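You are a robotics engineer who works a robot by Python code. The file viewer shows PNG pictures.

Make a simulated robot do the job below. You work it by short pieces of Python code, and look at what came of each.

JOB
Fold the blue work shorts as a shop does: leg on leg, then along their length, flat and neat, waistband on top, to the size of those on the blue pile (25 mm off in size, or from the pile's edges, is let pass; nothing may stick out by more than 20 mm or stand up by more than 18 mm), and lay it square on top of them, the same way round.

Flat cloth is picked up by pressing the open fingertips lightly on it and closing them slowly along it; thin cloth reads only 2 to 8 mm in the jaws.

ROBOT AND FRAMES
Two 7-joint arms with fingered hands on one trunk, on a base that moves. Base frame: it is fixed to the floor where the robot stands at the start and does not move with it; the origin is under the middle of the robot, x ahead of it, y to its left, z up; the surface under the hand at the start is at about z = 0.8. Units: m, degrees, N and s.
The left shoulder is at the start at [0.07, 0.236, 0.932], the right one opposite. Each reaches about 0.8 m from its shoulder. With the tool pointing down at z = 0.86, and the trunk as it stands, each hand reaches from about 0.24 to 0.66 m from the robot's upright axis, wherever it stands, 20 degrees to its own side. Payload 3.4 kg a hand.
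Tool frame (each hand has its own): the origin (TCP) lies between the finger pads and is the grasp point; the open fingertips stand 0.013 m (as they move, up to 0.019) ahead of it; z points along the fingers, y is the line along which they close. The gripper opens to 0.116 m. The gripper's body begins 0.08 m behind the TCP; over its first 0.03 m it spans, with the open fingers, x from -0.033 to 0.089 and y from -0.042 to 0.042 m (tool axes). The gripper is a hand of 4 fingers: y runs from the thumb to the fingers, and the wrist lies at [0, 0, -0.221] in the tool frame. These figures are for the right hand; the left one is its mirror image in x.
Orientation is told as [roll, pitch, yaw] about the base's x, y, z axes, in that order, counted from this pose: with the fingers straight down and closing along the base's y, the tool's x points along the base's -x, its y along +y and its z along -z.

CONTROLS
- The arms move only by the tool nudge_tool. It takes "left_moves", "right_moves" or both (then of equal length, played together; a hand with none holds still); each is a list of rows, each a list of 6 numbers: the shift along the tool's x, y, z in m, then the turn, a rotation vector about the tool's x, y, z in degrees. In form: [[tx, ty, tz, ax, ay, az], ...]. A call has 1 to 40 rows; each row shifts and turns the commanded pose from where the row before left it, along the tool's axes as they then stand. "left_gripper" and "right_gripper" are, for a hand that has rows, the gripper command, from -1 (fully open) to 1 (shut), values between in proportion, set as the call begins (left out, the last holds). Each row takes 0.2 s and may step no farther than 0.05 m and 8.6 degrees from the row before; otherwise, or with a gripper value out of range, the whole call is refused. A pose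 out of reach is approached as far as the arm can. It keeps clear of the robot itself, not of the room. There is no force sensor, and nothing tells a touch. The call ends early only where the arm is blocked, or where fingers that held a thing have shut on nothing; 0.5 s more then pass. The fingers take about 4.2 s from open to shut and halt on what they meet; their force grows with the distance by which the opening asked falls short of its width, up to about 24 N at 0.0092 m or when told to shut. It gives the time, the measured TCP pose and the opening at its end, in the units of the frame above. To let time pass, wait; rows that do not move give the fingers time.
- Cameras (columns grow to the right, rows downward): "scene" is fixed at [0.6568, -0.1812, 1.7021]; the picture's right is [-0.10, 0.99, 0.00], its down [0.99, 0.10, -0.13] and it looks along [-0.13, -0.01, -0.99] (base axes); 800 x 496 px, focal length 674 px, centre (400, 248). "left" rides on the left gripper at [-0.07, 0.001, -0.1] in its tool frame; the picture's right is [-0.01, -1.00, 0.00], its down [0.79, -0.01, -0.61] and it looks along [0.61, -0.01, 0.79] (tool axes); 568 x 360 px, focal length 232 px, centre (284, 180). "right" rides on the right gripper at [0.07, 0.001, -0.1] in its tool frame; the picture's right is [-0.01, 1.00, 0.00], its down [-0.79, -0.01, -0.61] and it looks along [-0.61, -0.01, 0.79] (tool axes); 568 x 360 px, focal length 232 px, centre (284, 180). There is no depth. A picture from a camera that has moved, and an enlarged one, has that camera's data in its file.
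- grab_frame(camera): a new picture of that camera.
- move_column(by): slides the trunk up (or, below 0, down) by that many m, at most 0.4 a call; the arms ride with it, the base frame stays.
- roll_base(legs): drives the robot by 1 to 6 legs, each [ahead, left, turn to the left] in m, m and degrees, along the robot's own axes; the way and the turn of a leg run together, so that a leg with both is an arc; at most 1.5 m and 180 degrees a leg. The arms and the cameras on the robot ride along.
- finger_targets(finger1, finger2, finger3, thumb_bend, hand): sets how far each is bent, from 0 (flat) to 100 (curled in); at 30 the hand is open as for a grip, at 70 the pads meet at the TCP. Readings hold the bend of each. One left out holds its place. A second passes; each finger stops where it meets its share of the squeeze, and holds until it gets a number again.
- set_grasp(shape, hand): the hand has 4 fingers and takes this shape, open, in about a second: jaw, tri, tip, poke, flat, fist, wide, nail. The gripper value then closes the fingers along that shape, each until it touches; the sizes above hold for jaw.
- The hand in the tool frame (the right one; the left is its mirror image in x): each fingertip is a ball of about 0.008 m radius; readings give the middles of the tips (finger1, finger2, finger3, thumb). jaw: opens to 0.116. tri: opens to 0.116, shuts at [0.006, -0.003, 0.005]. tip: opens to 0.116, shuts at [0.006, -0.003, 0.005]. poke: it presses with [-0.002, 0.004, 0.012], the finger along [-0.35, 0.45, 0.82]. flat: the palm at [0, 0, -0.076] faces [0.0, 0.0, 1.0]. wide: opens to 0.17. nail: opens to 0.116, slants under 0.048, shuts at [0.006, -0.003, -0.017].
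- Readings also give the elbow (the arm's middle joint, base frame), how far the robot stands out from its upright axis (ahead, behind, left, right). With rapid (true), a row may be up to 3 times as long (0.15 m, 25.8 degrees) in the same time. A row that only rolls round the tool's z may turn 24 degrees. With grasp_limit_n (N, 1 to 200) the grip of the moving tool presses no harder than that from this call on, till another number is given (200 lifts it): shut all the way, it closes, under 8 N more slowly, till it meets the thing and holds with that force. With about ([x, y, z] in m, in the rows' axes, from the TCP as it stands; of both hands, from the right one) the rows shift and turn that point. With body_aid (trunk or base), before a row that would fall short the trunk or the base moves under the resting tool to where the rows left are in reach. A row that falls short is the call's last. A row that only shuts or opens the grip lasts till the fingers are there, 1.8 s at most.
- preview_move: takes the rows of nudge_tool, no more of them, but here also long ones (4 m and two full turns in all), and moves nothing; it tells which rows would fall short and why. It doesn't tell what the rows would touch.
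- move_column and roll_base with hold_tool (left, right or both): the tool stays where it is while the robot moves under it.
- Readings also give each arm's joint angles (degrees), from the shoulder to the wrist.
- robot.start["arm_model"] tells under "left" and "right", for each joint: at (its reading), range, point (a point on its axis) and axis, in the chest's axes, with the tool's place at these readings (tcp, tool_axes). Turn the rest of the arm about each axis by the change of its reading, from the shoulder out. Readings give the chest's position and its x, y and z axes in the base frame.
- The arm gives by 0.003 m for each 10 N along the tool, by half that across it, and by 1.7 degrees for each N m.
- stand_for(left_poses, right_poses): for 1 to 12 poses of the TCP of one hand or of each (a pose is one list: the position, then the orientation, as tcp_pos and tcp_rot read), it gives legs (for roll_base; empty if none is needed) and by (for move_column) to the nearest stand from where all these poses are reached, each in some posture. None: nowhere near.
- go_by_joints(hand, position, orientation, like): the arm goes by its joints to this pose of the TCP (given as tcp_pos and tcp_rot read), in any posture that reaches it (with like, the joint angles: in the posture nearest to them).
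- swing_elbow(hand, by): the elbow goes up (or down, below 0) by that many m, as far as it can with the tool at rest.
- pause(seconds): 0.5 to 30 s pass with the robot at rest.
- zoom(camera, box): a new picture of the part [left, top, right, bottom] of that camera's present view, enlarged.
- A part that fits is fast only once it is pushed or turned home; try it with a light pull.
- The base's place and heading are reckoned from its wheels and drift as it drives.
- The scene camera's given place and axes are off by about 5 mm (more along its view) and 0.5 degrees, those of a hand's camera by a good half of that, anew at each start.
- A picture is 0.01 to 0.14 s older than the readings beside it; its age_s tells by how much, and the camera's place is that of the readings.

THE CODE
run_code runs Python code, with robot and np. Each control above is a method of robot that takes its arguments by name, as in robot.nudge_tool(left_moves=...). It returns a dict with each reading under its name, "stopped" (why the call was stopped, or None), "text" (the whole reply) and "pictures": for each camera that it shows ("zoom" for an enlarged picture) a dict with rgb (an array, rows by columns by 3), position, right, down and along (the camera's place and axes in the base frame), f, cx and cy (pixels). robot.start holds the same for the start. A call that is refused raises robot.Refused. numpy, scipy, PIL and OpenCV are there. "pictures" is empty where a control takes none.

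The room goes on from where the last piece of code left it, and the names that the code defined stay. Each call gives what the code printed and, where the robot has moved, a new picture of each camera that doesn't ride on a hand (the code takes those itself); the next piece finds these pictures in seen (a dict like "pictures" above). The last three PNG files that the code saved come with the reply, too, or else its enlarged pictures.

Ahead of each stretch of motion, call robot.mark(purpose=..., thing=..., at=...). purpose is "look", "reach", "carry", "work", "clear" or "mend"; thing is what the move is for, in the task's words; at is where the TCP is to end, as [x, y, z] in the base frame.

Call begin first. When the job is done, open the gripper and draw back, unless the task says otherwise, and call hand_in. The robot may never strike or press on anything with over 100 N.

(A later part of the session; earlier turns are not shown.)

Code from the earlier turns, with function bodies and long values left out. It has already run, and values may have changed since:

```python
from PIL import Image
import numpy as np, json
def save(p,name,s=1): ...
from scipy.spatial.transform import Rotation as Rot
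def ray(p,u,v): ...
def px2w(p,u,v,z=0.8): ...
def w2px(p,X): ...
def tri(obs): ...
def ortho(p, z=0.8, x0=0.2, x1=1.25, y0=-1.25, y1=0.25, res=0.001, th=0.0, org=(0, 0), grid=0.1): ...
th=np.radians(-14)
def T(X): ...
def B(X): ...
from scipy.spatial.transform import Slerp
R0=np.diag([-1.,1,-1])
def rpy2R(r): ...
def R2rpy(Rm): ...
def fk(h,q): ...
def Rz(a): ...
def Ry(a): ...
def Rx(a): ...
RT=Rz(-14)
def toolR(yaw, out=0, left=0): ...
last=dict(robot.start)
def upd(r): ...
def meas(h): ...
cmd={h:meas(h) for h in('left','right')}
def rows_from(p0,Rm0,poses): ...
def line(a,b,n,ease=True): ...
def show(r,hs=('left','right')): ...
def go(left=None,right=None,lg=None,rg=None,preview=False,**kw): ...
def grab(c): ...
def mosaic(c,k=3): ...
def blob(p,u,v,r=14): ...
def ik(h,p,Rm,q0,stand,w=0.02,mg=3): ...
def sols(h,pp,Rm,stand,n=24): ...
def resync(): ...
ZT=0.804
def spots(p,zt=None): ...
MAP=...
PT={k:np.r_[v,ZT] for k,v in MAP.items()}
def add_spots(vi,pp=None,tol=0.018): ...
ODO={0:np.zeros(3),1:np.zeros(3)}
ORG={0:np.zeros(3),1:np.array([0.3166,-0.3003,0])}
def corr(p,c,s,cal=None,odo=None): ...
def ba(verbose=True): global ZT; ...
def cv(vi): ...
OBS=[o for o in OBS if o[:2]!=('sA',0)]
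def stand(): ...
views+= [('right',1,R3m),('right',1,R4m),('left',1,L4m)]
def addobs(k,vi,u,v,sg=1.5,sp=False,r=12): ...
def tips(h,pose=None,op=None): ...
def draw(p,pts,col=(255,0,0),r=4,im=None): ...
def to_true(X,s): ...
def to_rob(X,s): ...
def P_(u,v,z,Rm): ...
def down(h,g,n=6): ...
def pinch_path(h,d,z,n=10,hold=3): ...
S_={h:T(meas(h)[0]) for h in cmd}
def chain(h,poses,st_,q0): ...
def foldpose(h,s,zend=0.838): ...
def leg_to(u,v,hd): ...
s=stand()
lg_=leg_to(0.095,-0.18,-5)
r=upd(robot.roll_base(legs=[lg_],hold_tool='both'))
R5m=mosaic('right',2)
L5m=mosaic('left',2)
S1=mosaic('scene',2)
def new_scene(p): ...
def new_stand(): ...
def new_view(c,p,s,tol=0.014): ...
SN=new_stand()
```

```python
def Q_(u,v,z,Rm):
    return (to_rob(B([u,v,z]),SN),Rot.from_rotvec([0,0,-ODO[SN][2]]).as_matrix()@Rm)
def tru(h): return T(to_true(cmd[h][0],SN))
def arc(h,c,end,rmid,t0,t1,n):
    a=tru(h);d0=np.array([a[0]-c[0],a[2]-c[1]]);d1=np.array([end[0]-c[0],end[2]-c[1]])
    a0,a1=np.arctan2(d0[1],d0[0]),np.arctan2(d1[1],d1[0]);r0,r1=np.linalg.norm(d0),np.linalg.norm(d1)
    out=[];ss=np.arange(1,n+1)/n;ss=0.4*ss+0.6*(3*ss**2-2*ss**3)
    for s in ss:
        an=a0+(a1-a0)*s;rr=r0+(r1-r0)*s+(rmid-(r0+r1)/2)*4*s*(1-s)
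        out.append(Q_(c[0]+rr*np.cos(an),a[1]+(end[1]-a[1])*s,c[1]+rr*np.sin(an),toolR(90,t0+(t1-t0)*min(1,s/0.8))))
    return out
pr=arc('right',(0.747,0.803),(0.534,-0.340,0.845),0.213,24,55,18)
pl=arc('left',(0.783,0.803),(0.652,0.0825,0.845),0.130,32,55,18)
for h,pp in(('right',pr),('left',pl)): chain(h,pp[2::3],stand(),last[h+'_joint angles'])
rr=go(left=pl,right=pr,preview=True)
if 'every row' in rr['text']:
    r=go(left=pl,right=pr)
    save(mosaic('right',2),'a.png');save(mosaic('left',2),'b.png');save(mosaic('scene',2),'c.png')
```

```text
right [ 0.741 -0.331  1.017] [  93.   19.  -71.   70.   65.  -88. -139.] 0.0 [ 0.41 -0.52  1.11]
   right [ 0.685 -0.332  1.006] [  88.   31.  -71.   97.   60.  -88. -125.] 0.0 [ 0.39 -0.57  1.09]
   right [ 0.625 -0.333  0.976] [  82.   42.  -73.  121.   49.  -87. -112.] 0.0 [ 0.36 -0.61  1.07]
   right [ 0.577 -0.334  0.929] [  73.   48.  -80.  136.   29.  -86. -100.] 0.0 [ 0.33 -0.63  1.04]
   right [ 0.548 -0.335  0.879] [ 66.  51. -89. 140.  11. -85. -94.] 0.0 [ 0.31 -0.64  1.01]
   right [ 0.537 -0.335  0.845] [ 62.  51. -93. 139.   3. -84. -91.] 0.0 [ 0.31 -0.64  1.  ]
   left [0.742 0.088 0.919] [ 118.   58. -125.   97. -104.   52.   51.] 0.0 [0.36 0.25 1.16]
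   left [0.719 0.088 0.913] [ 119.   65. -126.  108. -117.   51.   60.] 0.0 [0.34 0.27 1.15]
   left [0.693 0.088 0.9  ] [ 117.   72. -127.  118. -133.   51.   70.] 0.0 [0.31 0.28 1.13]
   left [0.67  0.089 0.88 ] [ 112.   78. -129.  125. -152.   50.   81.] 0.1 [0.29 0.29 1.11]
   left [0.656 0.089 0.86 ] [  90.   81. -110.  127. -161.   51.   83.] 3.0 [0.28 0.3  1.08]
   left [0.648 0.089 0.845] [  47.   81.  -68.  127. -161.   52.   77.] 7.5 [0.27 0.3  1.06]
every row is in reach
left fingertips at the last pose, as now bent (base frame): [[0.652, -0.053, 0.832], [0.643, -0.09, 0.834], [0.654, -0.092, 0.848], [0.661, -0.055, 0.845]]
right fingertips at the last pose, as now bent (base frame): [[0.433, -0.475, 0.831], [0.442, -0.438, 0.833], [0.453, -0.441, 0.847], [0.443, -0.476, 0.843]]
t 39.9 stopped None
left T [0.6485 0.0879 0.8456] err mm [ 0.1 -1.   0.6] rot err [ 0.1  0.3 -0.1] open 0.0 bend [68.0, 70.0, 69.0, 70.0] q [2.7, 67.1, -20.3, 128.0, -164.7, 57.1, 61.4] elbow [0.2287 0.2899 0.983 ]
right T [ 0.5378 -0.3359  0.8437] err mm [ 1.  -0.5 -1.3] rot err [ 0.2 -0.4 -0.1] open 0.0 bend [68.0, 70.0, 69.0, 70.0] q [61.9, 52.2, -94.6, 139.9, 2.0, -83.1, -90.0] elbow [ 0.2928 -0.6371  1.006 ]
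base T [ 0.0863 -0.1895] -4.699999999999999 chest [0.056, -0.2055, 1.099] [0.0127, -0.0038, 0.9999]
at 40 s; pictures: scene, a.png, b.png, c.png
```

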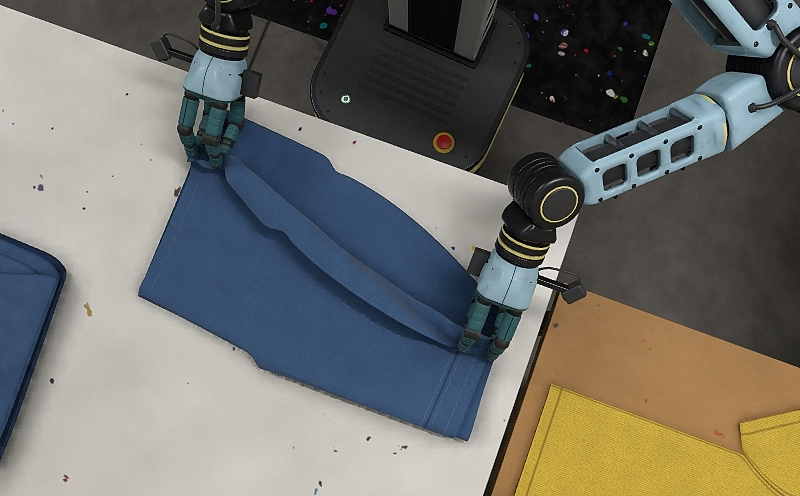

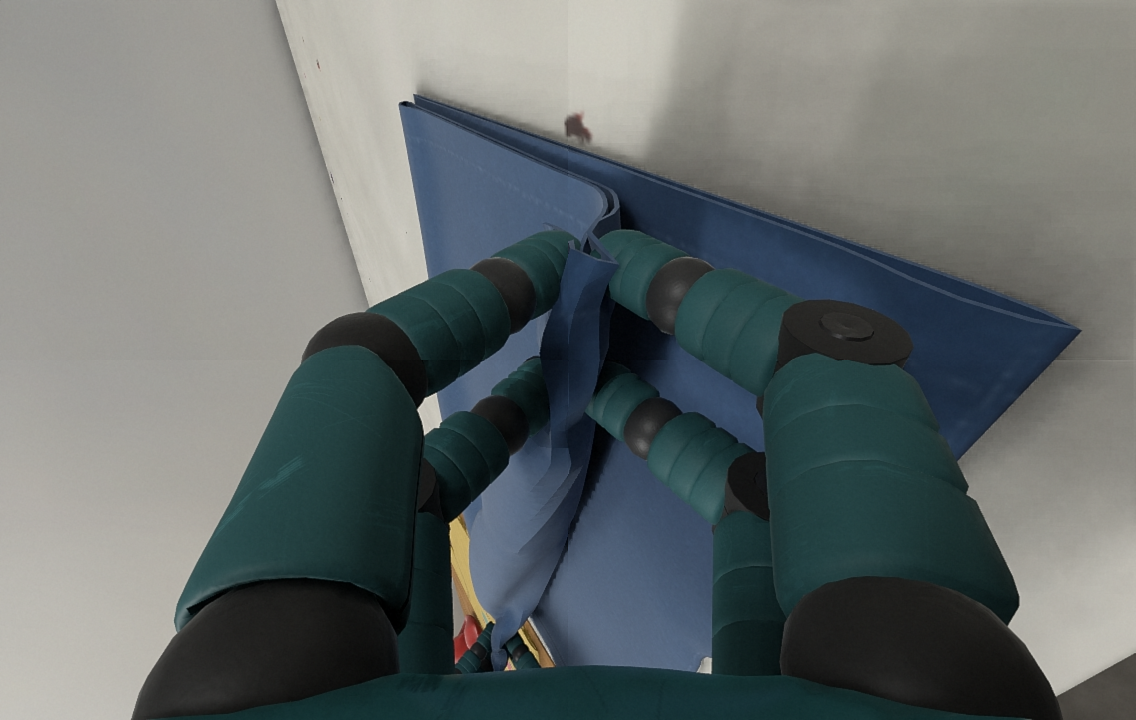

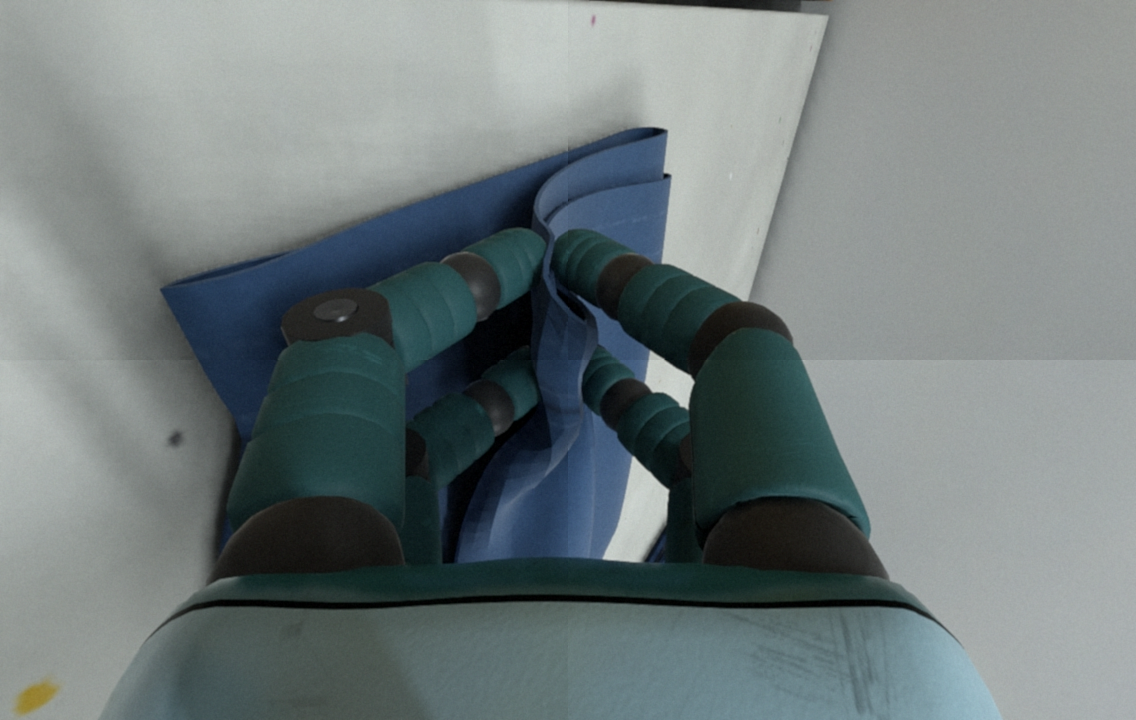

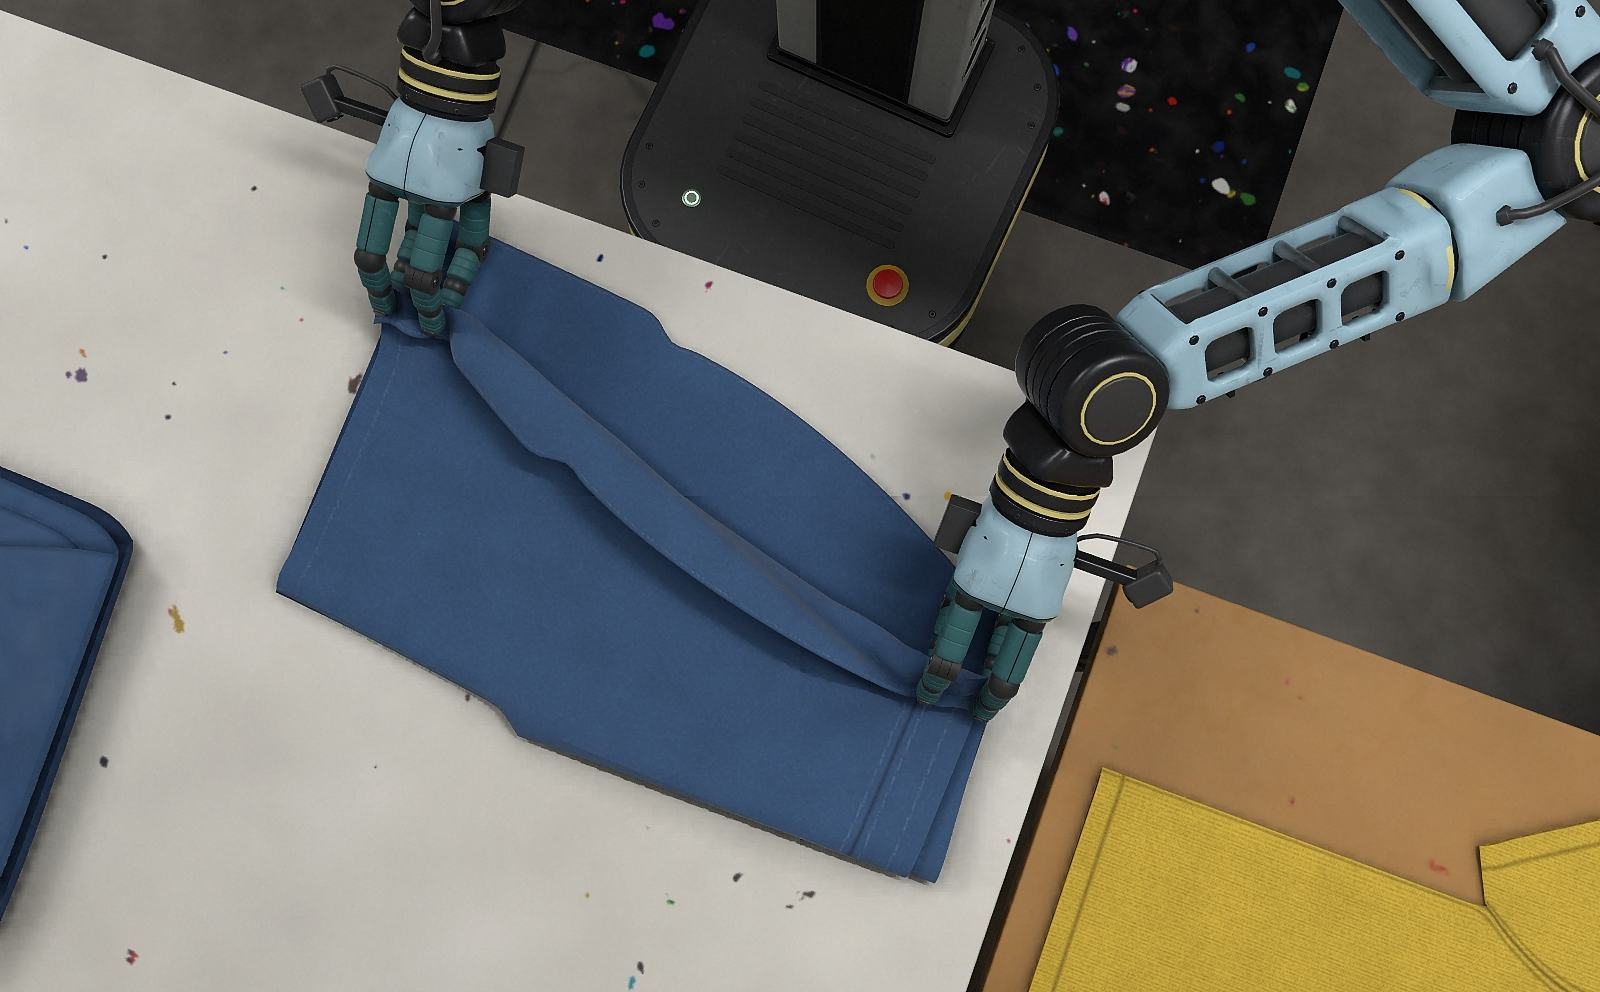

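```python
robot.mark(purpose='clear',thing='let go of the folded-over leg',at=list(map(float,B([0.45,-0.336,0.846]))))
up=lambda h,dz,n:[(cmd[h][0]+[0,0,dz*(i+1)/n],cmd[h][1]) for i in range(n)]
r=go(left=up('left',0.002,4),right=up('right',0.002,4),lg=0.55,rg=0.55)
save(grab('right'),'a.png',2);save(grab('left'),'b.png',2)
```

```text
t 43.1 stopped None
left T [0.6477 0.0881 0.8462] err mm [-0.7 -0.8 -0.8] rot err [0.1 0.2 0. ] open 0.0264 bend [61.0, 61.0, 61.0, 61.0] q [3.7, 68.3, -21.6, 128.3, -165.0, 57.1, 62.9] elbow [0.2301 0.2924 0.988 ]
right T [ 0.5375 -0.3369  0.8441] err mm [ 0.7 -1.6 -2.9] rot err [ 0.2 -0.4 -0.1] open 0.0264 bend [61.0, 61.0, 61.0, 61.0] q [61.9, 52.6, -94.6, 140.1, 2.0, -83.0, -90.0] elbow [ 0.2909 -0.6376  1.006 ]
base T [ 0.0863 -0.1895] -4.699999999999999 chest [0.0559, -0.2053, 1.0986] [0.0126, -0.0036, 0.9999]
at 43 s; pictures: scene, a.png, b.png
```

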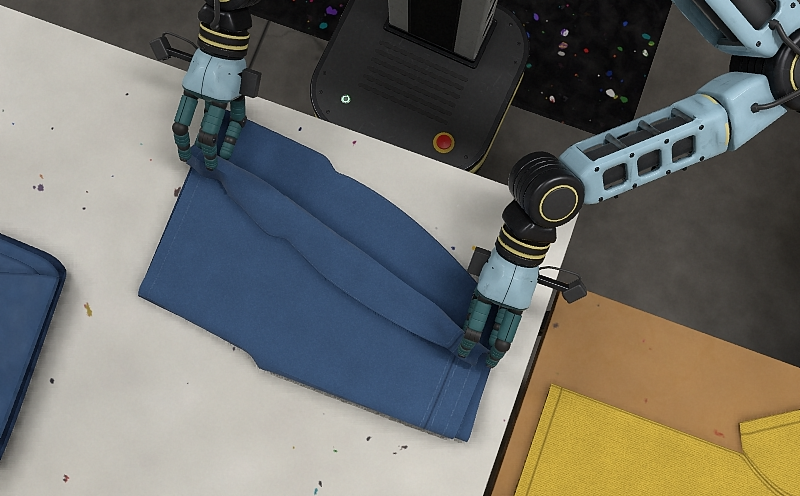

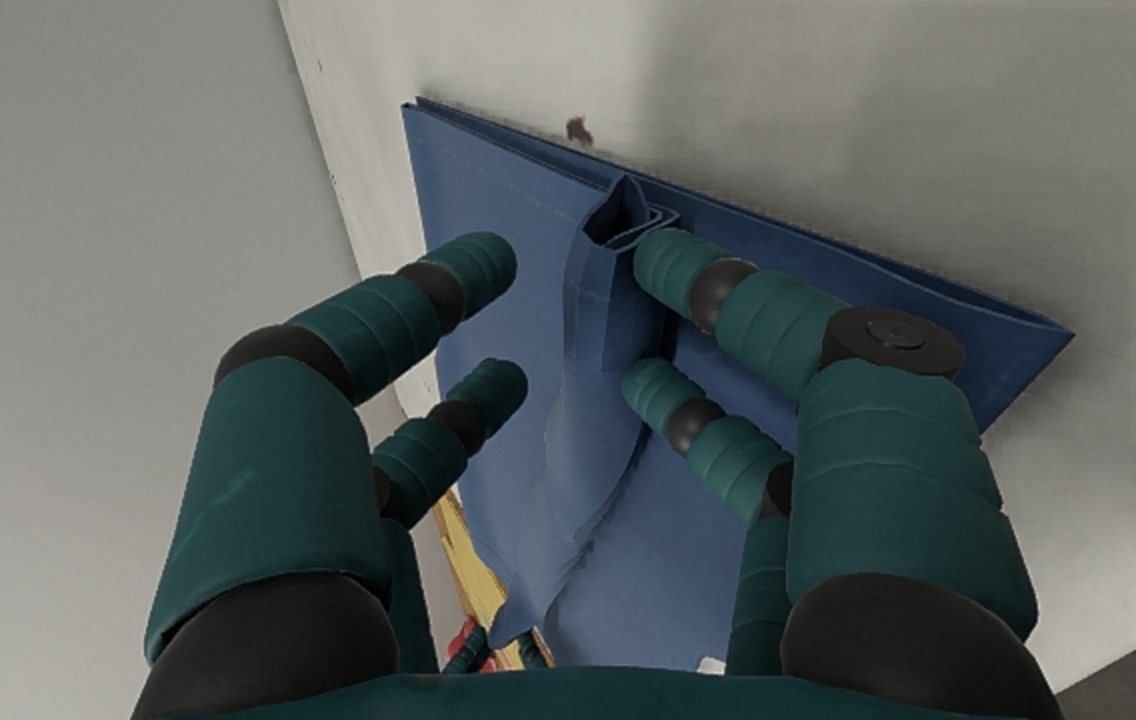

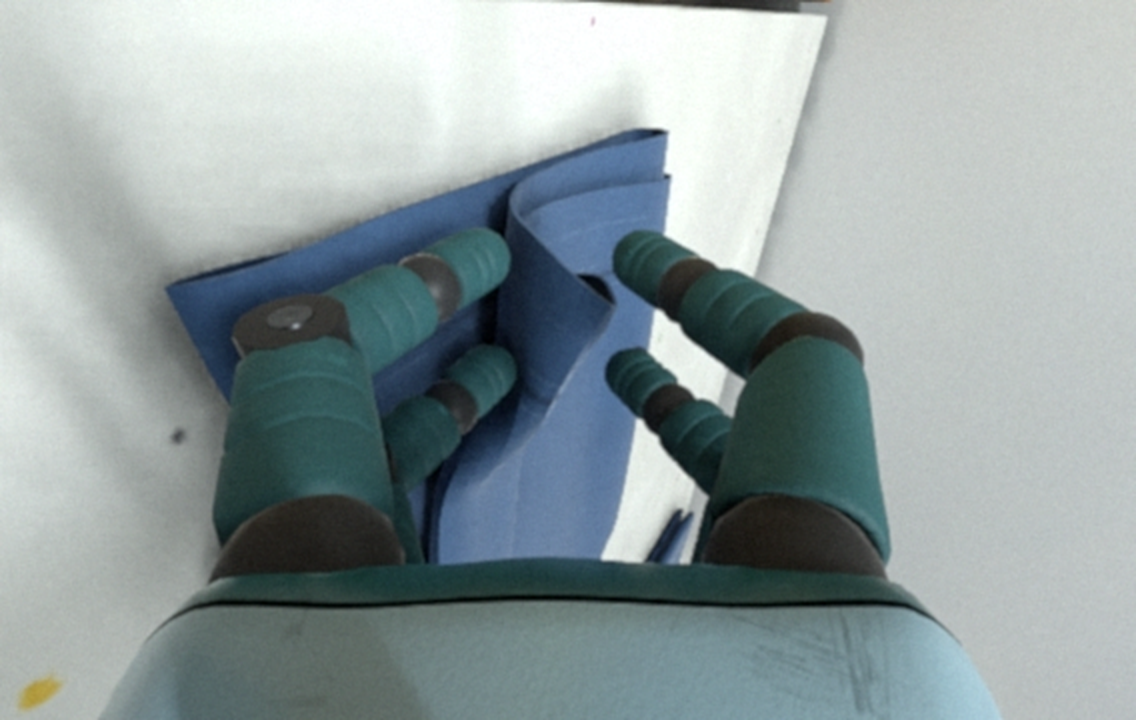

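```python
def scn(k=2): return corr(mosaic('scene',k),'scene',0)
S2=scn(3)
Image.fromarray(ortho(S2,z=0.808,th=th,x0=0.42,x1=0.85,y0=-0.42,y1=0.17,res=0.0005,grid=0.05)).save('a.png')
save(robot.zoom(camera='right',box=[230,70,390,200])['pictures']['zoom'],'b.png',2)
save(robot.zoom(camera='left',box=[200,70,360,280])['pictures']['zoom'],'c.png',2)
```

```text
at 43 s; pictures: a.png, b.png, c.png
```

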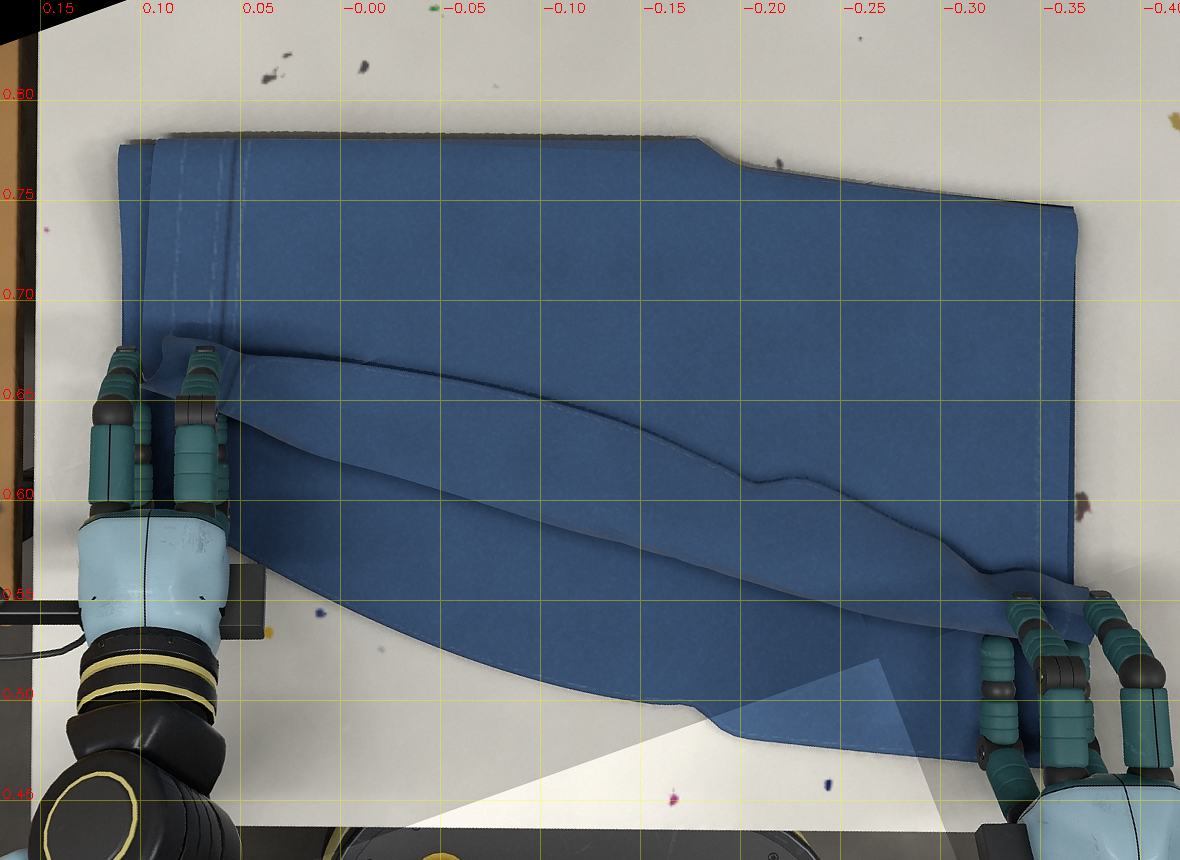

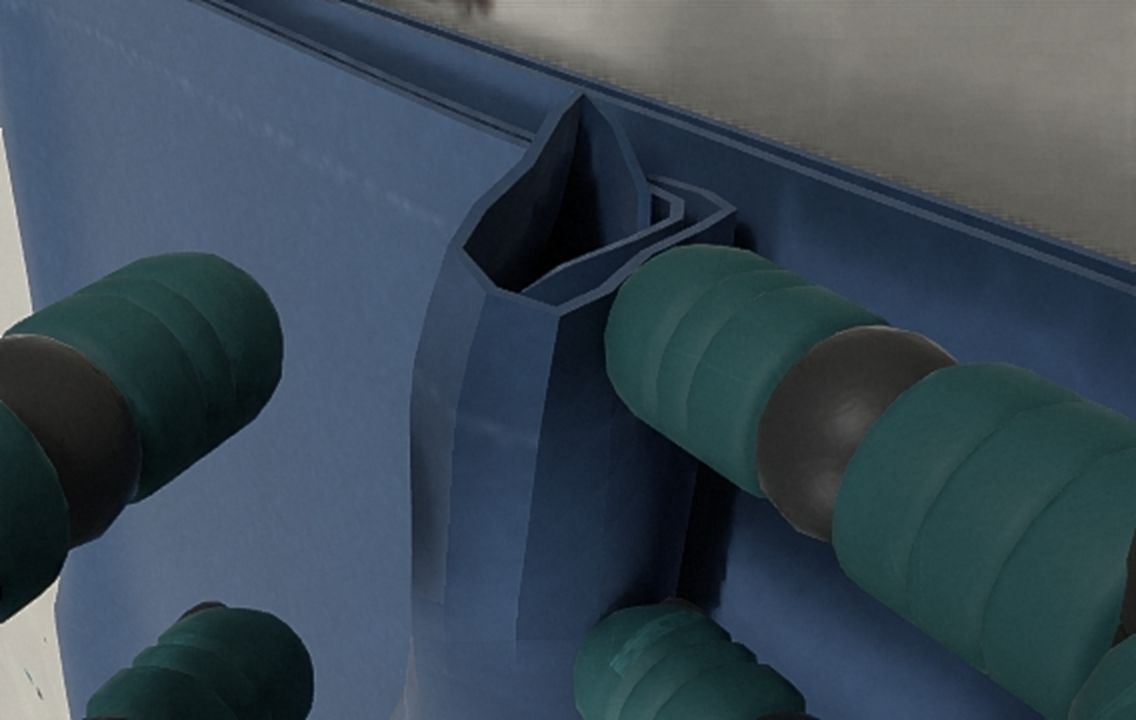

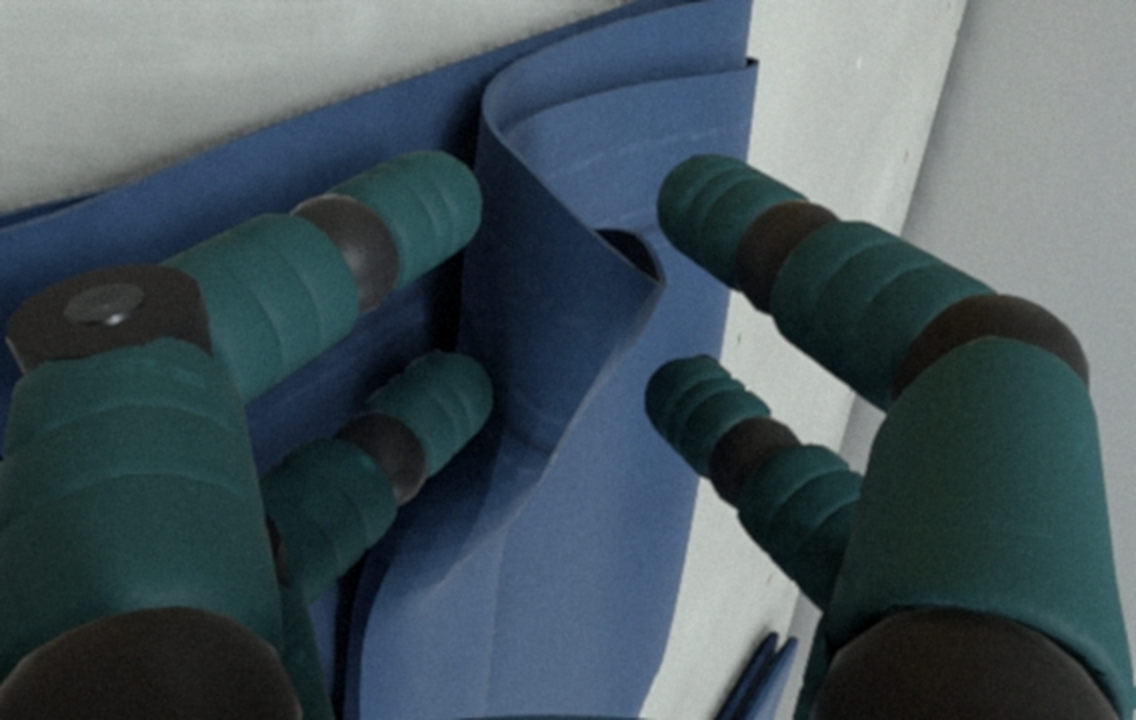

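```python
from scipy.interpolate import CubicSpline, PchipInterpolator
def hookR(dl,tilt): return RT@Rz(dl)@Ry(-tilt)@Rz(90)@R0
def hook(u,v,z,dl,tilt=-12,y=-0.066):
    Rm=hookR(dl,tilt);p=B([u,v,z])-Rm@np.array([0,y,0.005])
    return (to_rob(p,SN),Rot.from_rotvec([0,0,-ODO[SN][2]]).as_matrix()@Rm)
def smooth(keys,ts,n):
    ts=np.array(ts,float);P3=np.array([k[0] for k in keys])
    f=PchipInterpolator(ts,P3);sl=Slerp(ts,Rot.from_matrix([k[1] for k in keys]))
    tt=np.arange(1,n+1)/n*ts[-1]
    return [(f(t),sl(min(t,ts[-1])).as_matrix()) for t in tt]
def mix(a,b,t,dz=0):
    return (a[0]+(b[0]-a[0])*t+[0,0,dz],Slerp([0,1],Rot.from_matrix([a[1],b[1]]))(t).as_matrix())
HS={'right':(0.572,-0.298,-25),'left':(0.661,-0.019,-10)};HE={'right':(0.476,-0.268,-6),'left':(0.556,0.011,-26)}
paths={}
for h in cmd:
    g=hook(HS[h][0],HS[h][1],0.8175,HS[h][2]);a=cmd[h]
    k1=(a[0]+[0,0,0.03],mix(a,g,0.25)[1]);k2=(g[0]+[0,0,0.03],g[1])
    paths[h]=smooth([a,k1,mix(k1,k2,0.55,0.008),k2,g],[0,3,8,13,18],18)
    chain(h,paths[h][3::4]+[g,hook(HE[h][0],HE[h][1],0.8175,HE[h][2])],stand(),last[h+'_joint angles'])
rr=go(left=paths['left'],right=paths['right'],preview=True)
if 'every row' in rr['text']:
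    robot.mark(purpose='mend',thing='side seam of the shorts that fell back on itself',at=list(map(float,paths['right'][-1][0])))
    r=go(left=paths['left'],right=paths['right'],lg=-1,rg=-1)
    for h in cmd: print(T(to_true(tips(h),SN)))
    save(mosaic('right',2),'a.png');save(mosaic('left',2),'b.png')
```

```text
left [0.646 0.085 0.878] [  27.   61.  -23.  120. -132.   83.   39.] 0.1 [0.3  0.27 0.98]
   left [0.62  0.039 0.879] [  46.   46.  -33.  108. -123.  109.   35.] 0.1 [0.36 0.21 0.97]
   left [0.598 0.    0.87 ] [  65.   43.  -56.   93. -104.  112.   40.] 0.1 [0.41 0.19 1.01]
   left [ 0.596 -0.002  0.85 ] [  65.   41.  -59.   88. -103.  112.   38.] 0.0 [0.41 0.18 1.01]
   left [ 0.596 -0.002  0.836] [  64.   41.  -59.   88. -104.  110.   37.] 0.0 [0.41 0.18 1.01]
   left [0.496 0.043 0.836] [ 56.  61. -58. 117. -98. 108.  32.] 0.0 [0.34 0.26 1.02]
   right [ 0.536 -0.332  0.878] [ 70.  45. -77. 133.  45. -93. -95.] 0.1 [ 0.34 -0.62  1.03]
   right [ 0.525 -0.298  0.879] [  71.   33.  -70.  116.   68. -101.  -92.] 0.0 [ 0.37 -0.57  1.02]
   right [ 0.517 -0.269  0.87 ] [  70.   24.  -67.  100.   81. -105.  -91.] 0.0 [ 0.39 -0.54  1.01]
   right [ 0.516 -0.267  0.85 ] [  68.   23.  -68.   95.   82. -105.  -92.] 0.0 [ 0.39 -0.53  1.  ]
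   right [ 0.516 -0.267  0.836] [  67.   23.  -69.   95.   81. -103.  -93.] 0.0 [ 0.39 -0.53  1.  ]
   right [ 0.414 -0.259  0.836] [  63.   27.  -72.  116.   82. -106.  -93.] 0.0 [ 0.38 -0.55  0.99]
every row is in reach
left fingertips at the last pose, as now bent (base frame): [[0.565, -0.122, 0.835], [0.55, -0.157, 0.834], [0.588, -0.173, 0.827], [0.602, -0.138, 0.826]]
right fingertips at the last pose, as now bent (base frame): [[0.408, -0.387, 0.832], [0.431, -0.358, 0.833], [0.464, -0.383, 0.824], [0.441, -0.413, 0.824]]
t 47.9 stopped None
left T [ 0.5951 -0.0037  0.8343] err mm [-1.1 -1.4 -1.8] rot err [ 0.2 -0.2  0.1] open 0.1152 bend [30.0, 30.0, 30.0, 30.0] q [70.8, 42.6, -70.7, 88.8, -97.4, 104.3, 39.8] elbow [0.4001 0.1935 1.035 ]
right T [ 0.5173 -0.2688  0.8326] err mm [ 1.1 -2.1 -3.5] rot err [ 0.1 -0.5  0. ] open 0.1144 bend [30.0, 30.0, 30.0, 31.0] q [70.7, 26.6, -74.7, 96.7, 84.5, -98.0, -92.1] elbow [ 0.3783 -0.5416  1.02  ]
base T [ 0.0863 -0.1895] -4.699999999999999 chest [0.0571, -0.2057, 1.0996] [0.0136, -0.004, 0.9999]
[[ 0.5352  0.0204  0.8435]
 [ 0.5295 -0.0176  0.8428]
 [ 0.6574 -0.0383  0.8162]
 [ 0.6635 -0.0018  0.8164]]
[[ 0.4481 -0.2623  0.8407]
 [ 0.4643 -0.2289  0.8406]
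 [ 0.5818 -0.2826  0.8142]
 [ 0.5656 -0.317   0.8152]]
at 48 s; pictures: scene, a.png, b.png
```

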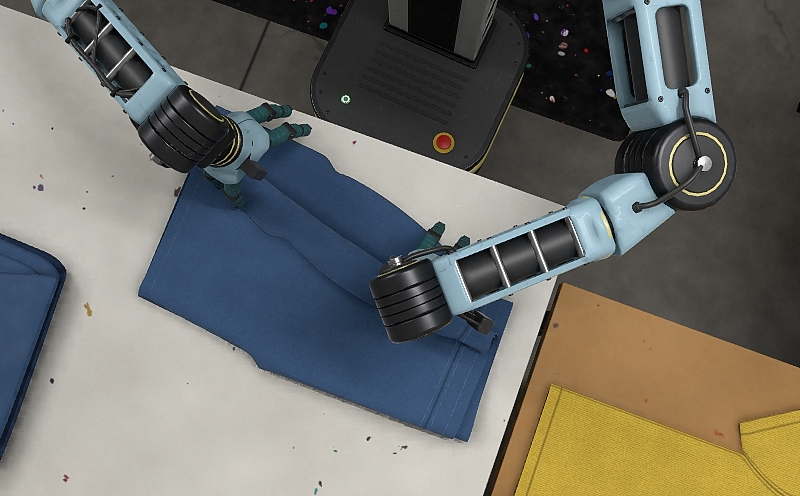

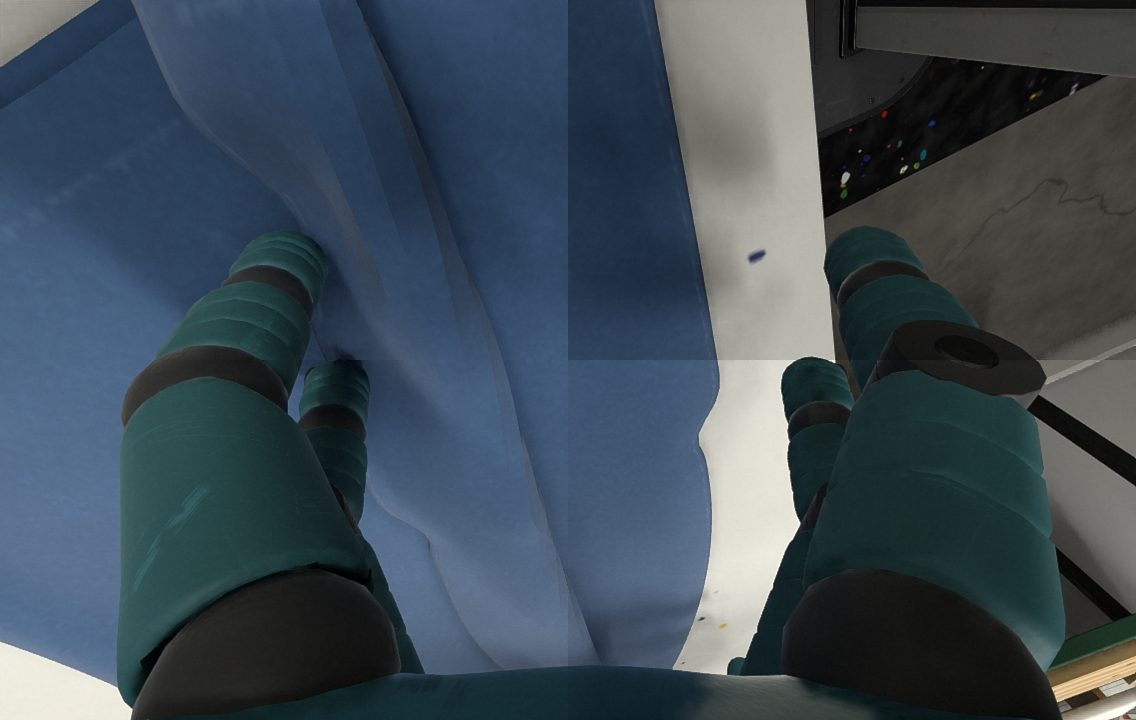

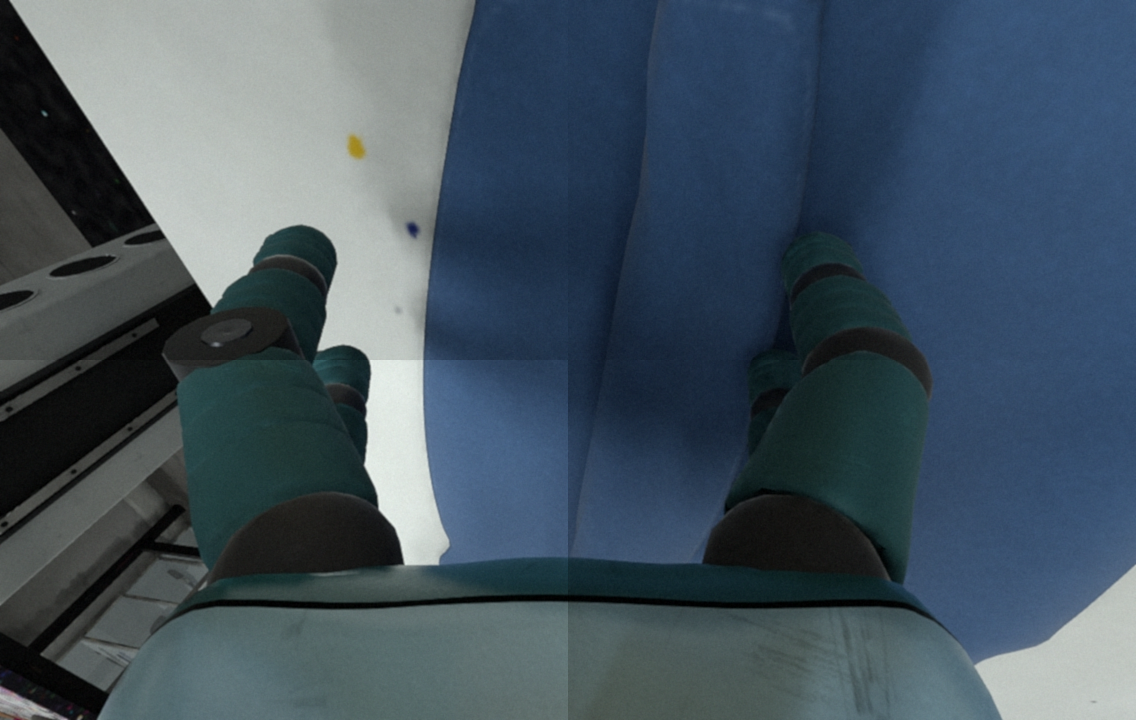

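```python
resync()
def stroke(h,t,z):
    a,b=np.array(HS[h]),np.array(HE[h]);x=a+(b-a)*t
    return hook(x[0],x[1],z,x[2])
tt=np.arange(1,8)/7*0.55
r=go(left=[stroke('left',t,0.8165) for t in tt],right=[stroke('right',t,0.816) for t in tt])
save(mosaic('right',2),'a.png');save(mosaic('left',2),'b.png')
```

```text
t 49.9 stopped None
left T [0.5413 0.0223 0.8357] err mm [ 0.8 -0.4  0.6] rot err [-0.1 -0.1 -0.1] open 0.1152 bend [30.0, 30.0, 30.0, 30.0] q [67.7, 53.6, -70.1, 105.4, -95.7, 104.0, 36.4] elbow [0.3659 0.2355 1.038 ]
right T [ 0.4592 -0.2622  0.835 ] err mm [-0.2 -0.2  0.4] rot err [ 0.1  0.1 -0.1] open 0.116 bend [30.0, 30.0, 30.0, 25.0] q [68.9, 28.8, -75.6, 109.1, 85.2, -99.7, -92.1] elbow [ 0.3715 -0.5515  1.014 ]
base T [ 0.0863 -0.1895] -4.699999999999999 chest [0.057, -0.2057, 1.0996] [0.0136, -0.004, 0.9999]
at 50 s; pictures: scene, a.png, b.png
```

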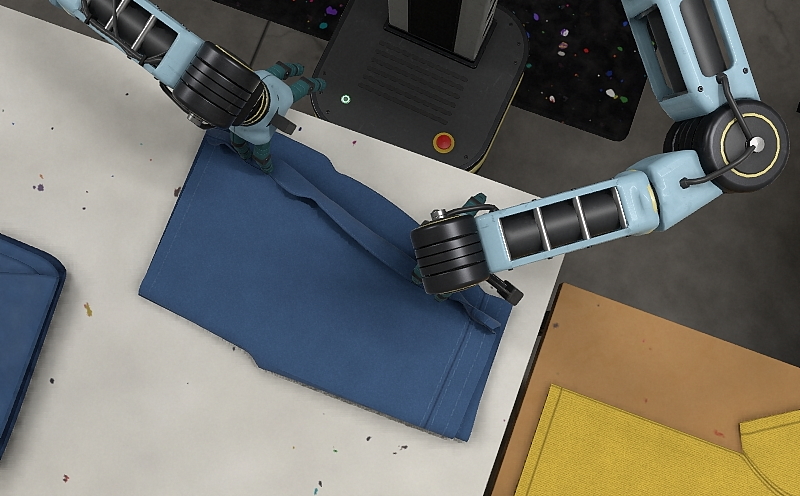

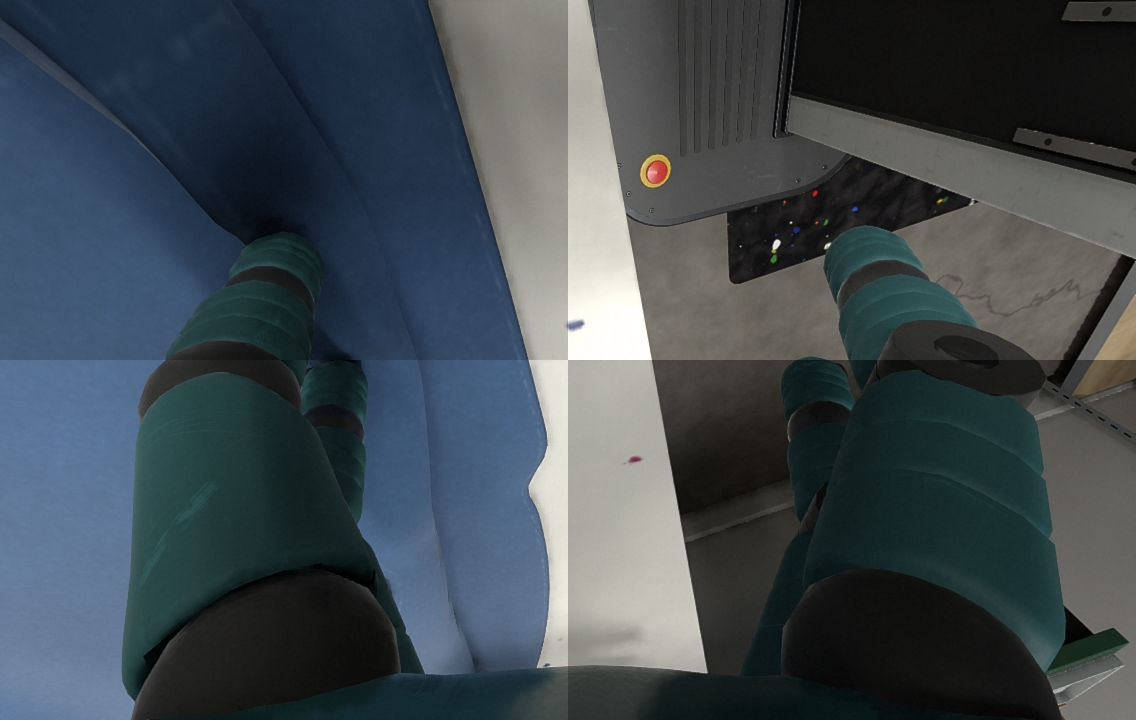

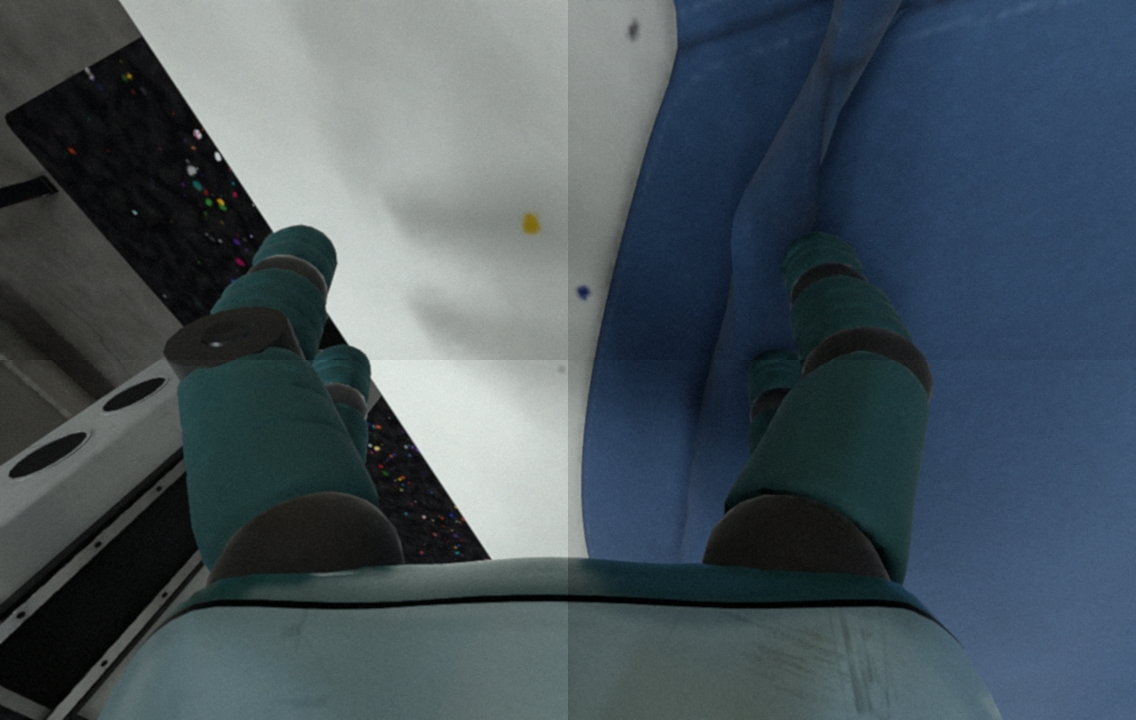

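```python
tt=0.55+np.arange(1,7)/6*0.45
r=go(left=[stroke('left',t,0.8165) for t in tt],right=[stroke('right',t,0.816) for t in tt])
save(mosaic('right',2),'a.png');save(mosaic('left',2),'b.png')
def top(z=0.808,x0=0.42,x1=0.85,y0=-0.42,y1=0.17,n='c.png',res=0.0005):
    global SS
    SS=scn(3);Image.fromarray(ortho(SS,z=z,th=th,x0=x0,x1=x1,y0=y0,y1=y1,res=res,grid=0.05)).save(n)
top()
```

```text
t 51.8 stopped None
left T [0.4966 0.0428 0.8357] err mm [ 0.6 -0.1  0.6] rot err [ 0.   0.1 -0.2] open 0.1152 bend [30.0, 30.0, 29.0, 30.0] q [65.3, 62.2, -69.9, 117.3, -95.0, 103.2, 32.8] elbow [0.3363 0.2632 1.044 ]
right T [ 0.4138 -0.2587  0.8349] err mm [-0.7 -0.1  0.3] rot err [-0.1  0.  -0.3] open 0.116 bend [30.0, 30.0, 30.0, 23.0] q [67.8, 29.4, -77.0, 117.8, 85.0, -101.0, -92.2] elbow [ 0.3678 -0.5535  1.009 ]
base T [ 0.0863 -0.1895] -4.699999999999999 chest [0.0565, -0.2052, 1.0996] [0.0131, -0.0036, 0.9999]
at 52 s; pictures: scene, a.png, b.png, c.png
```

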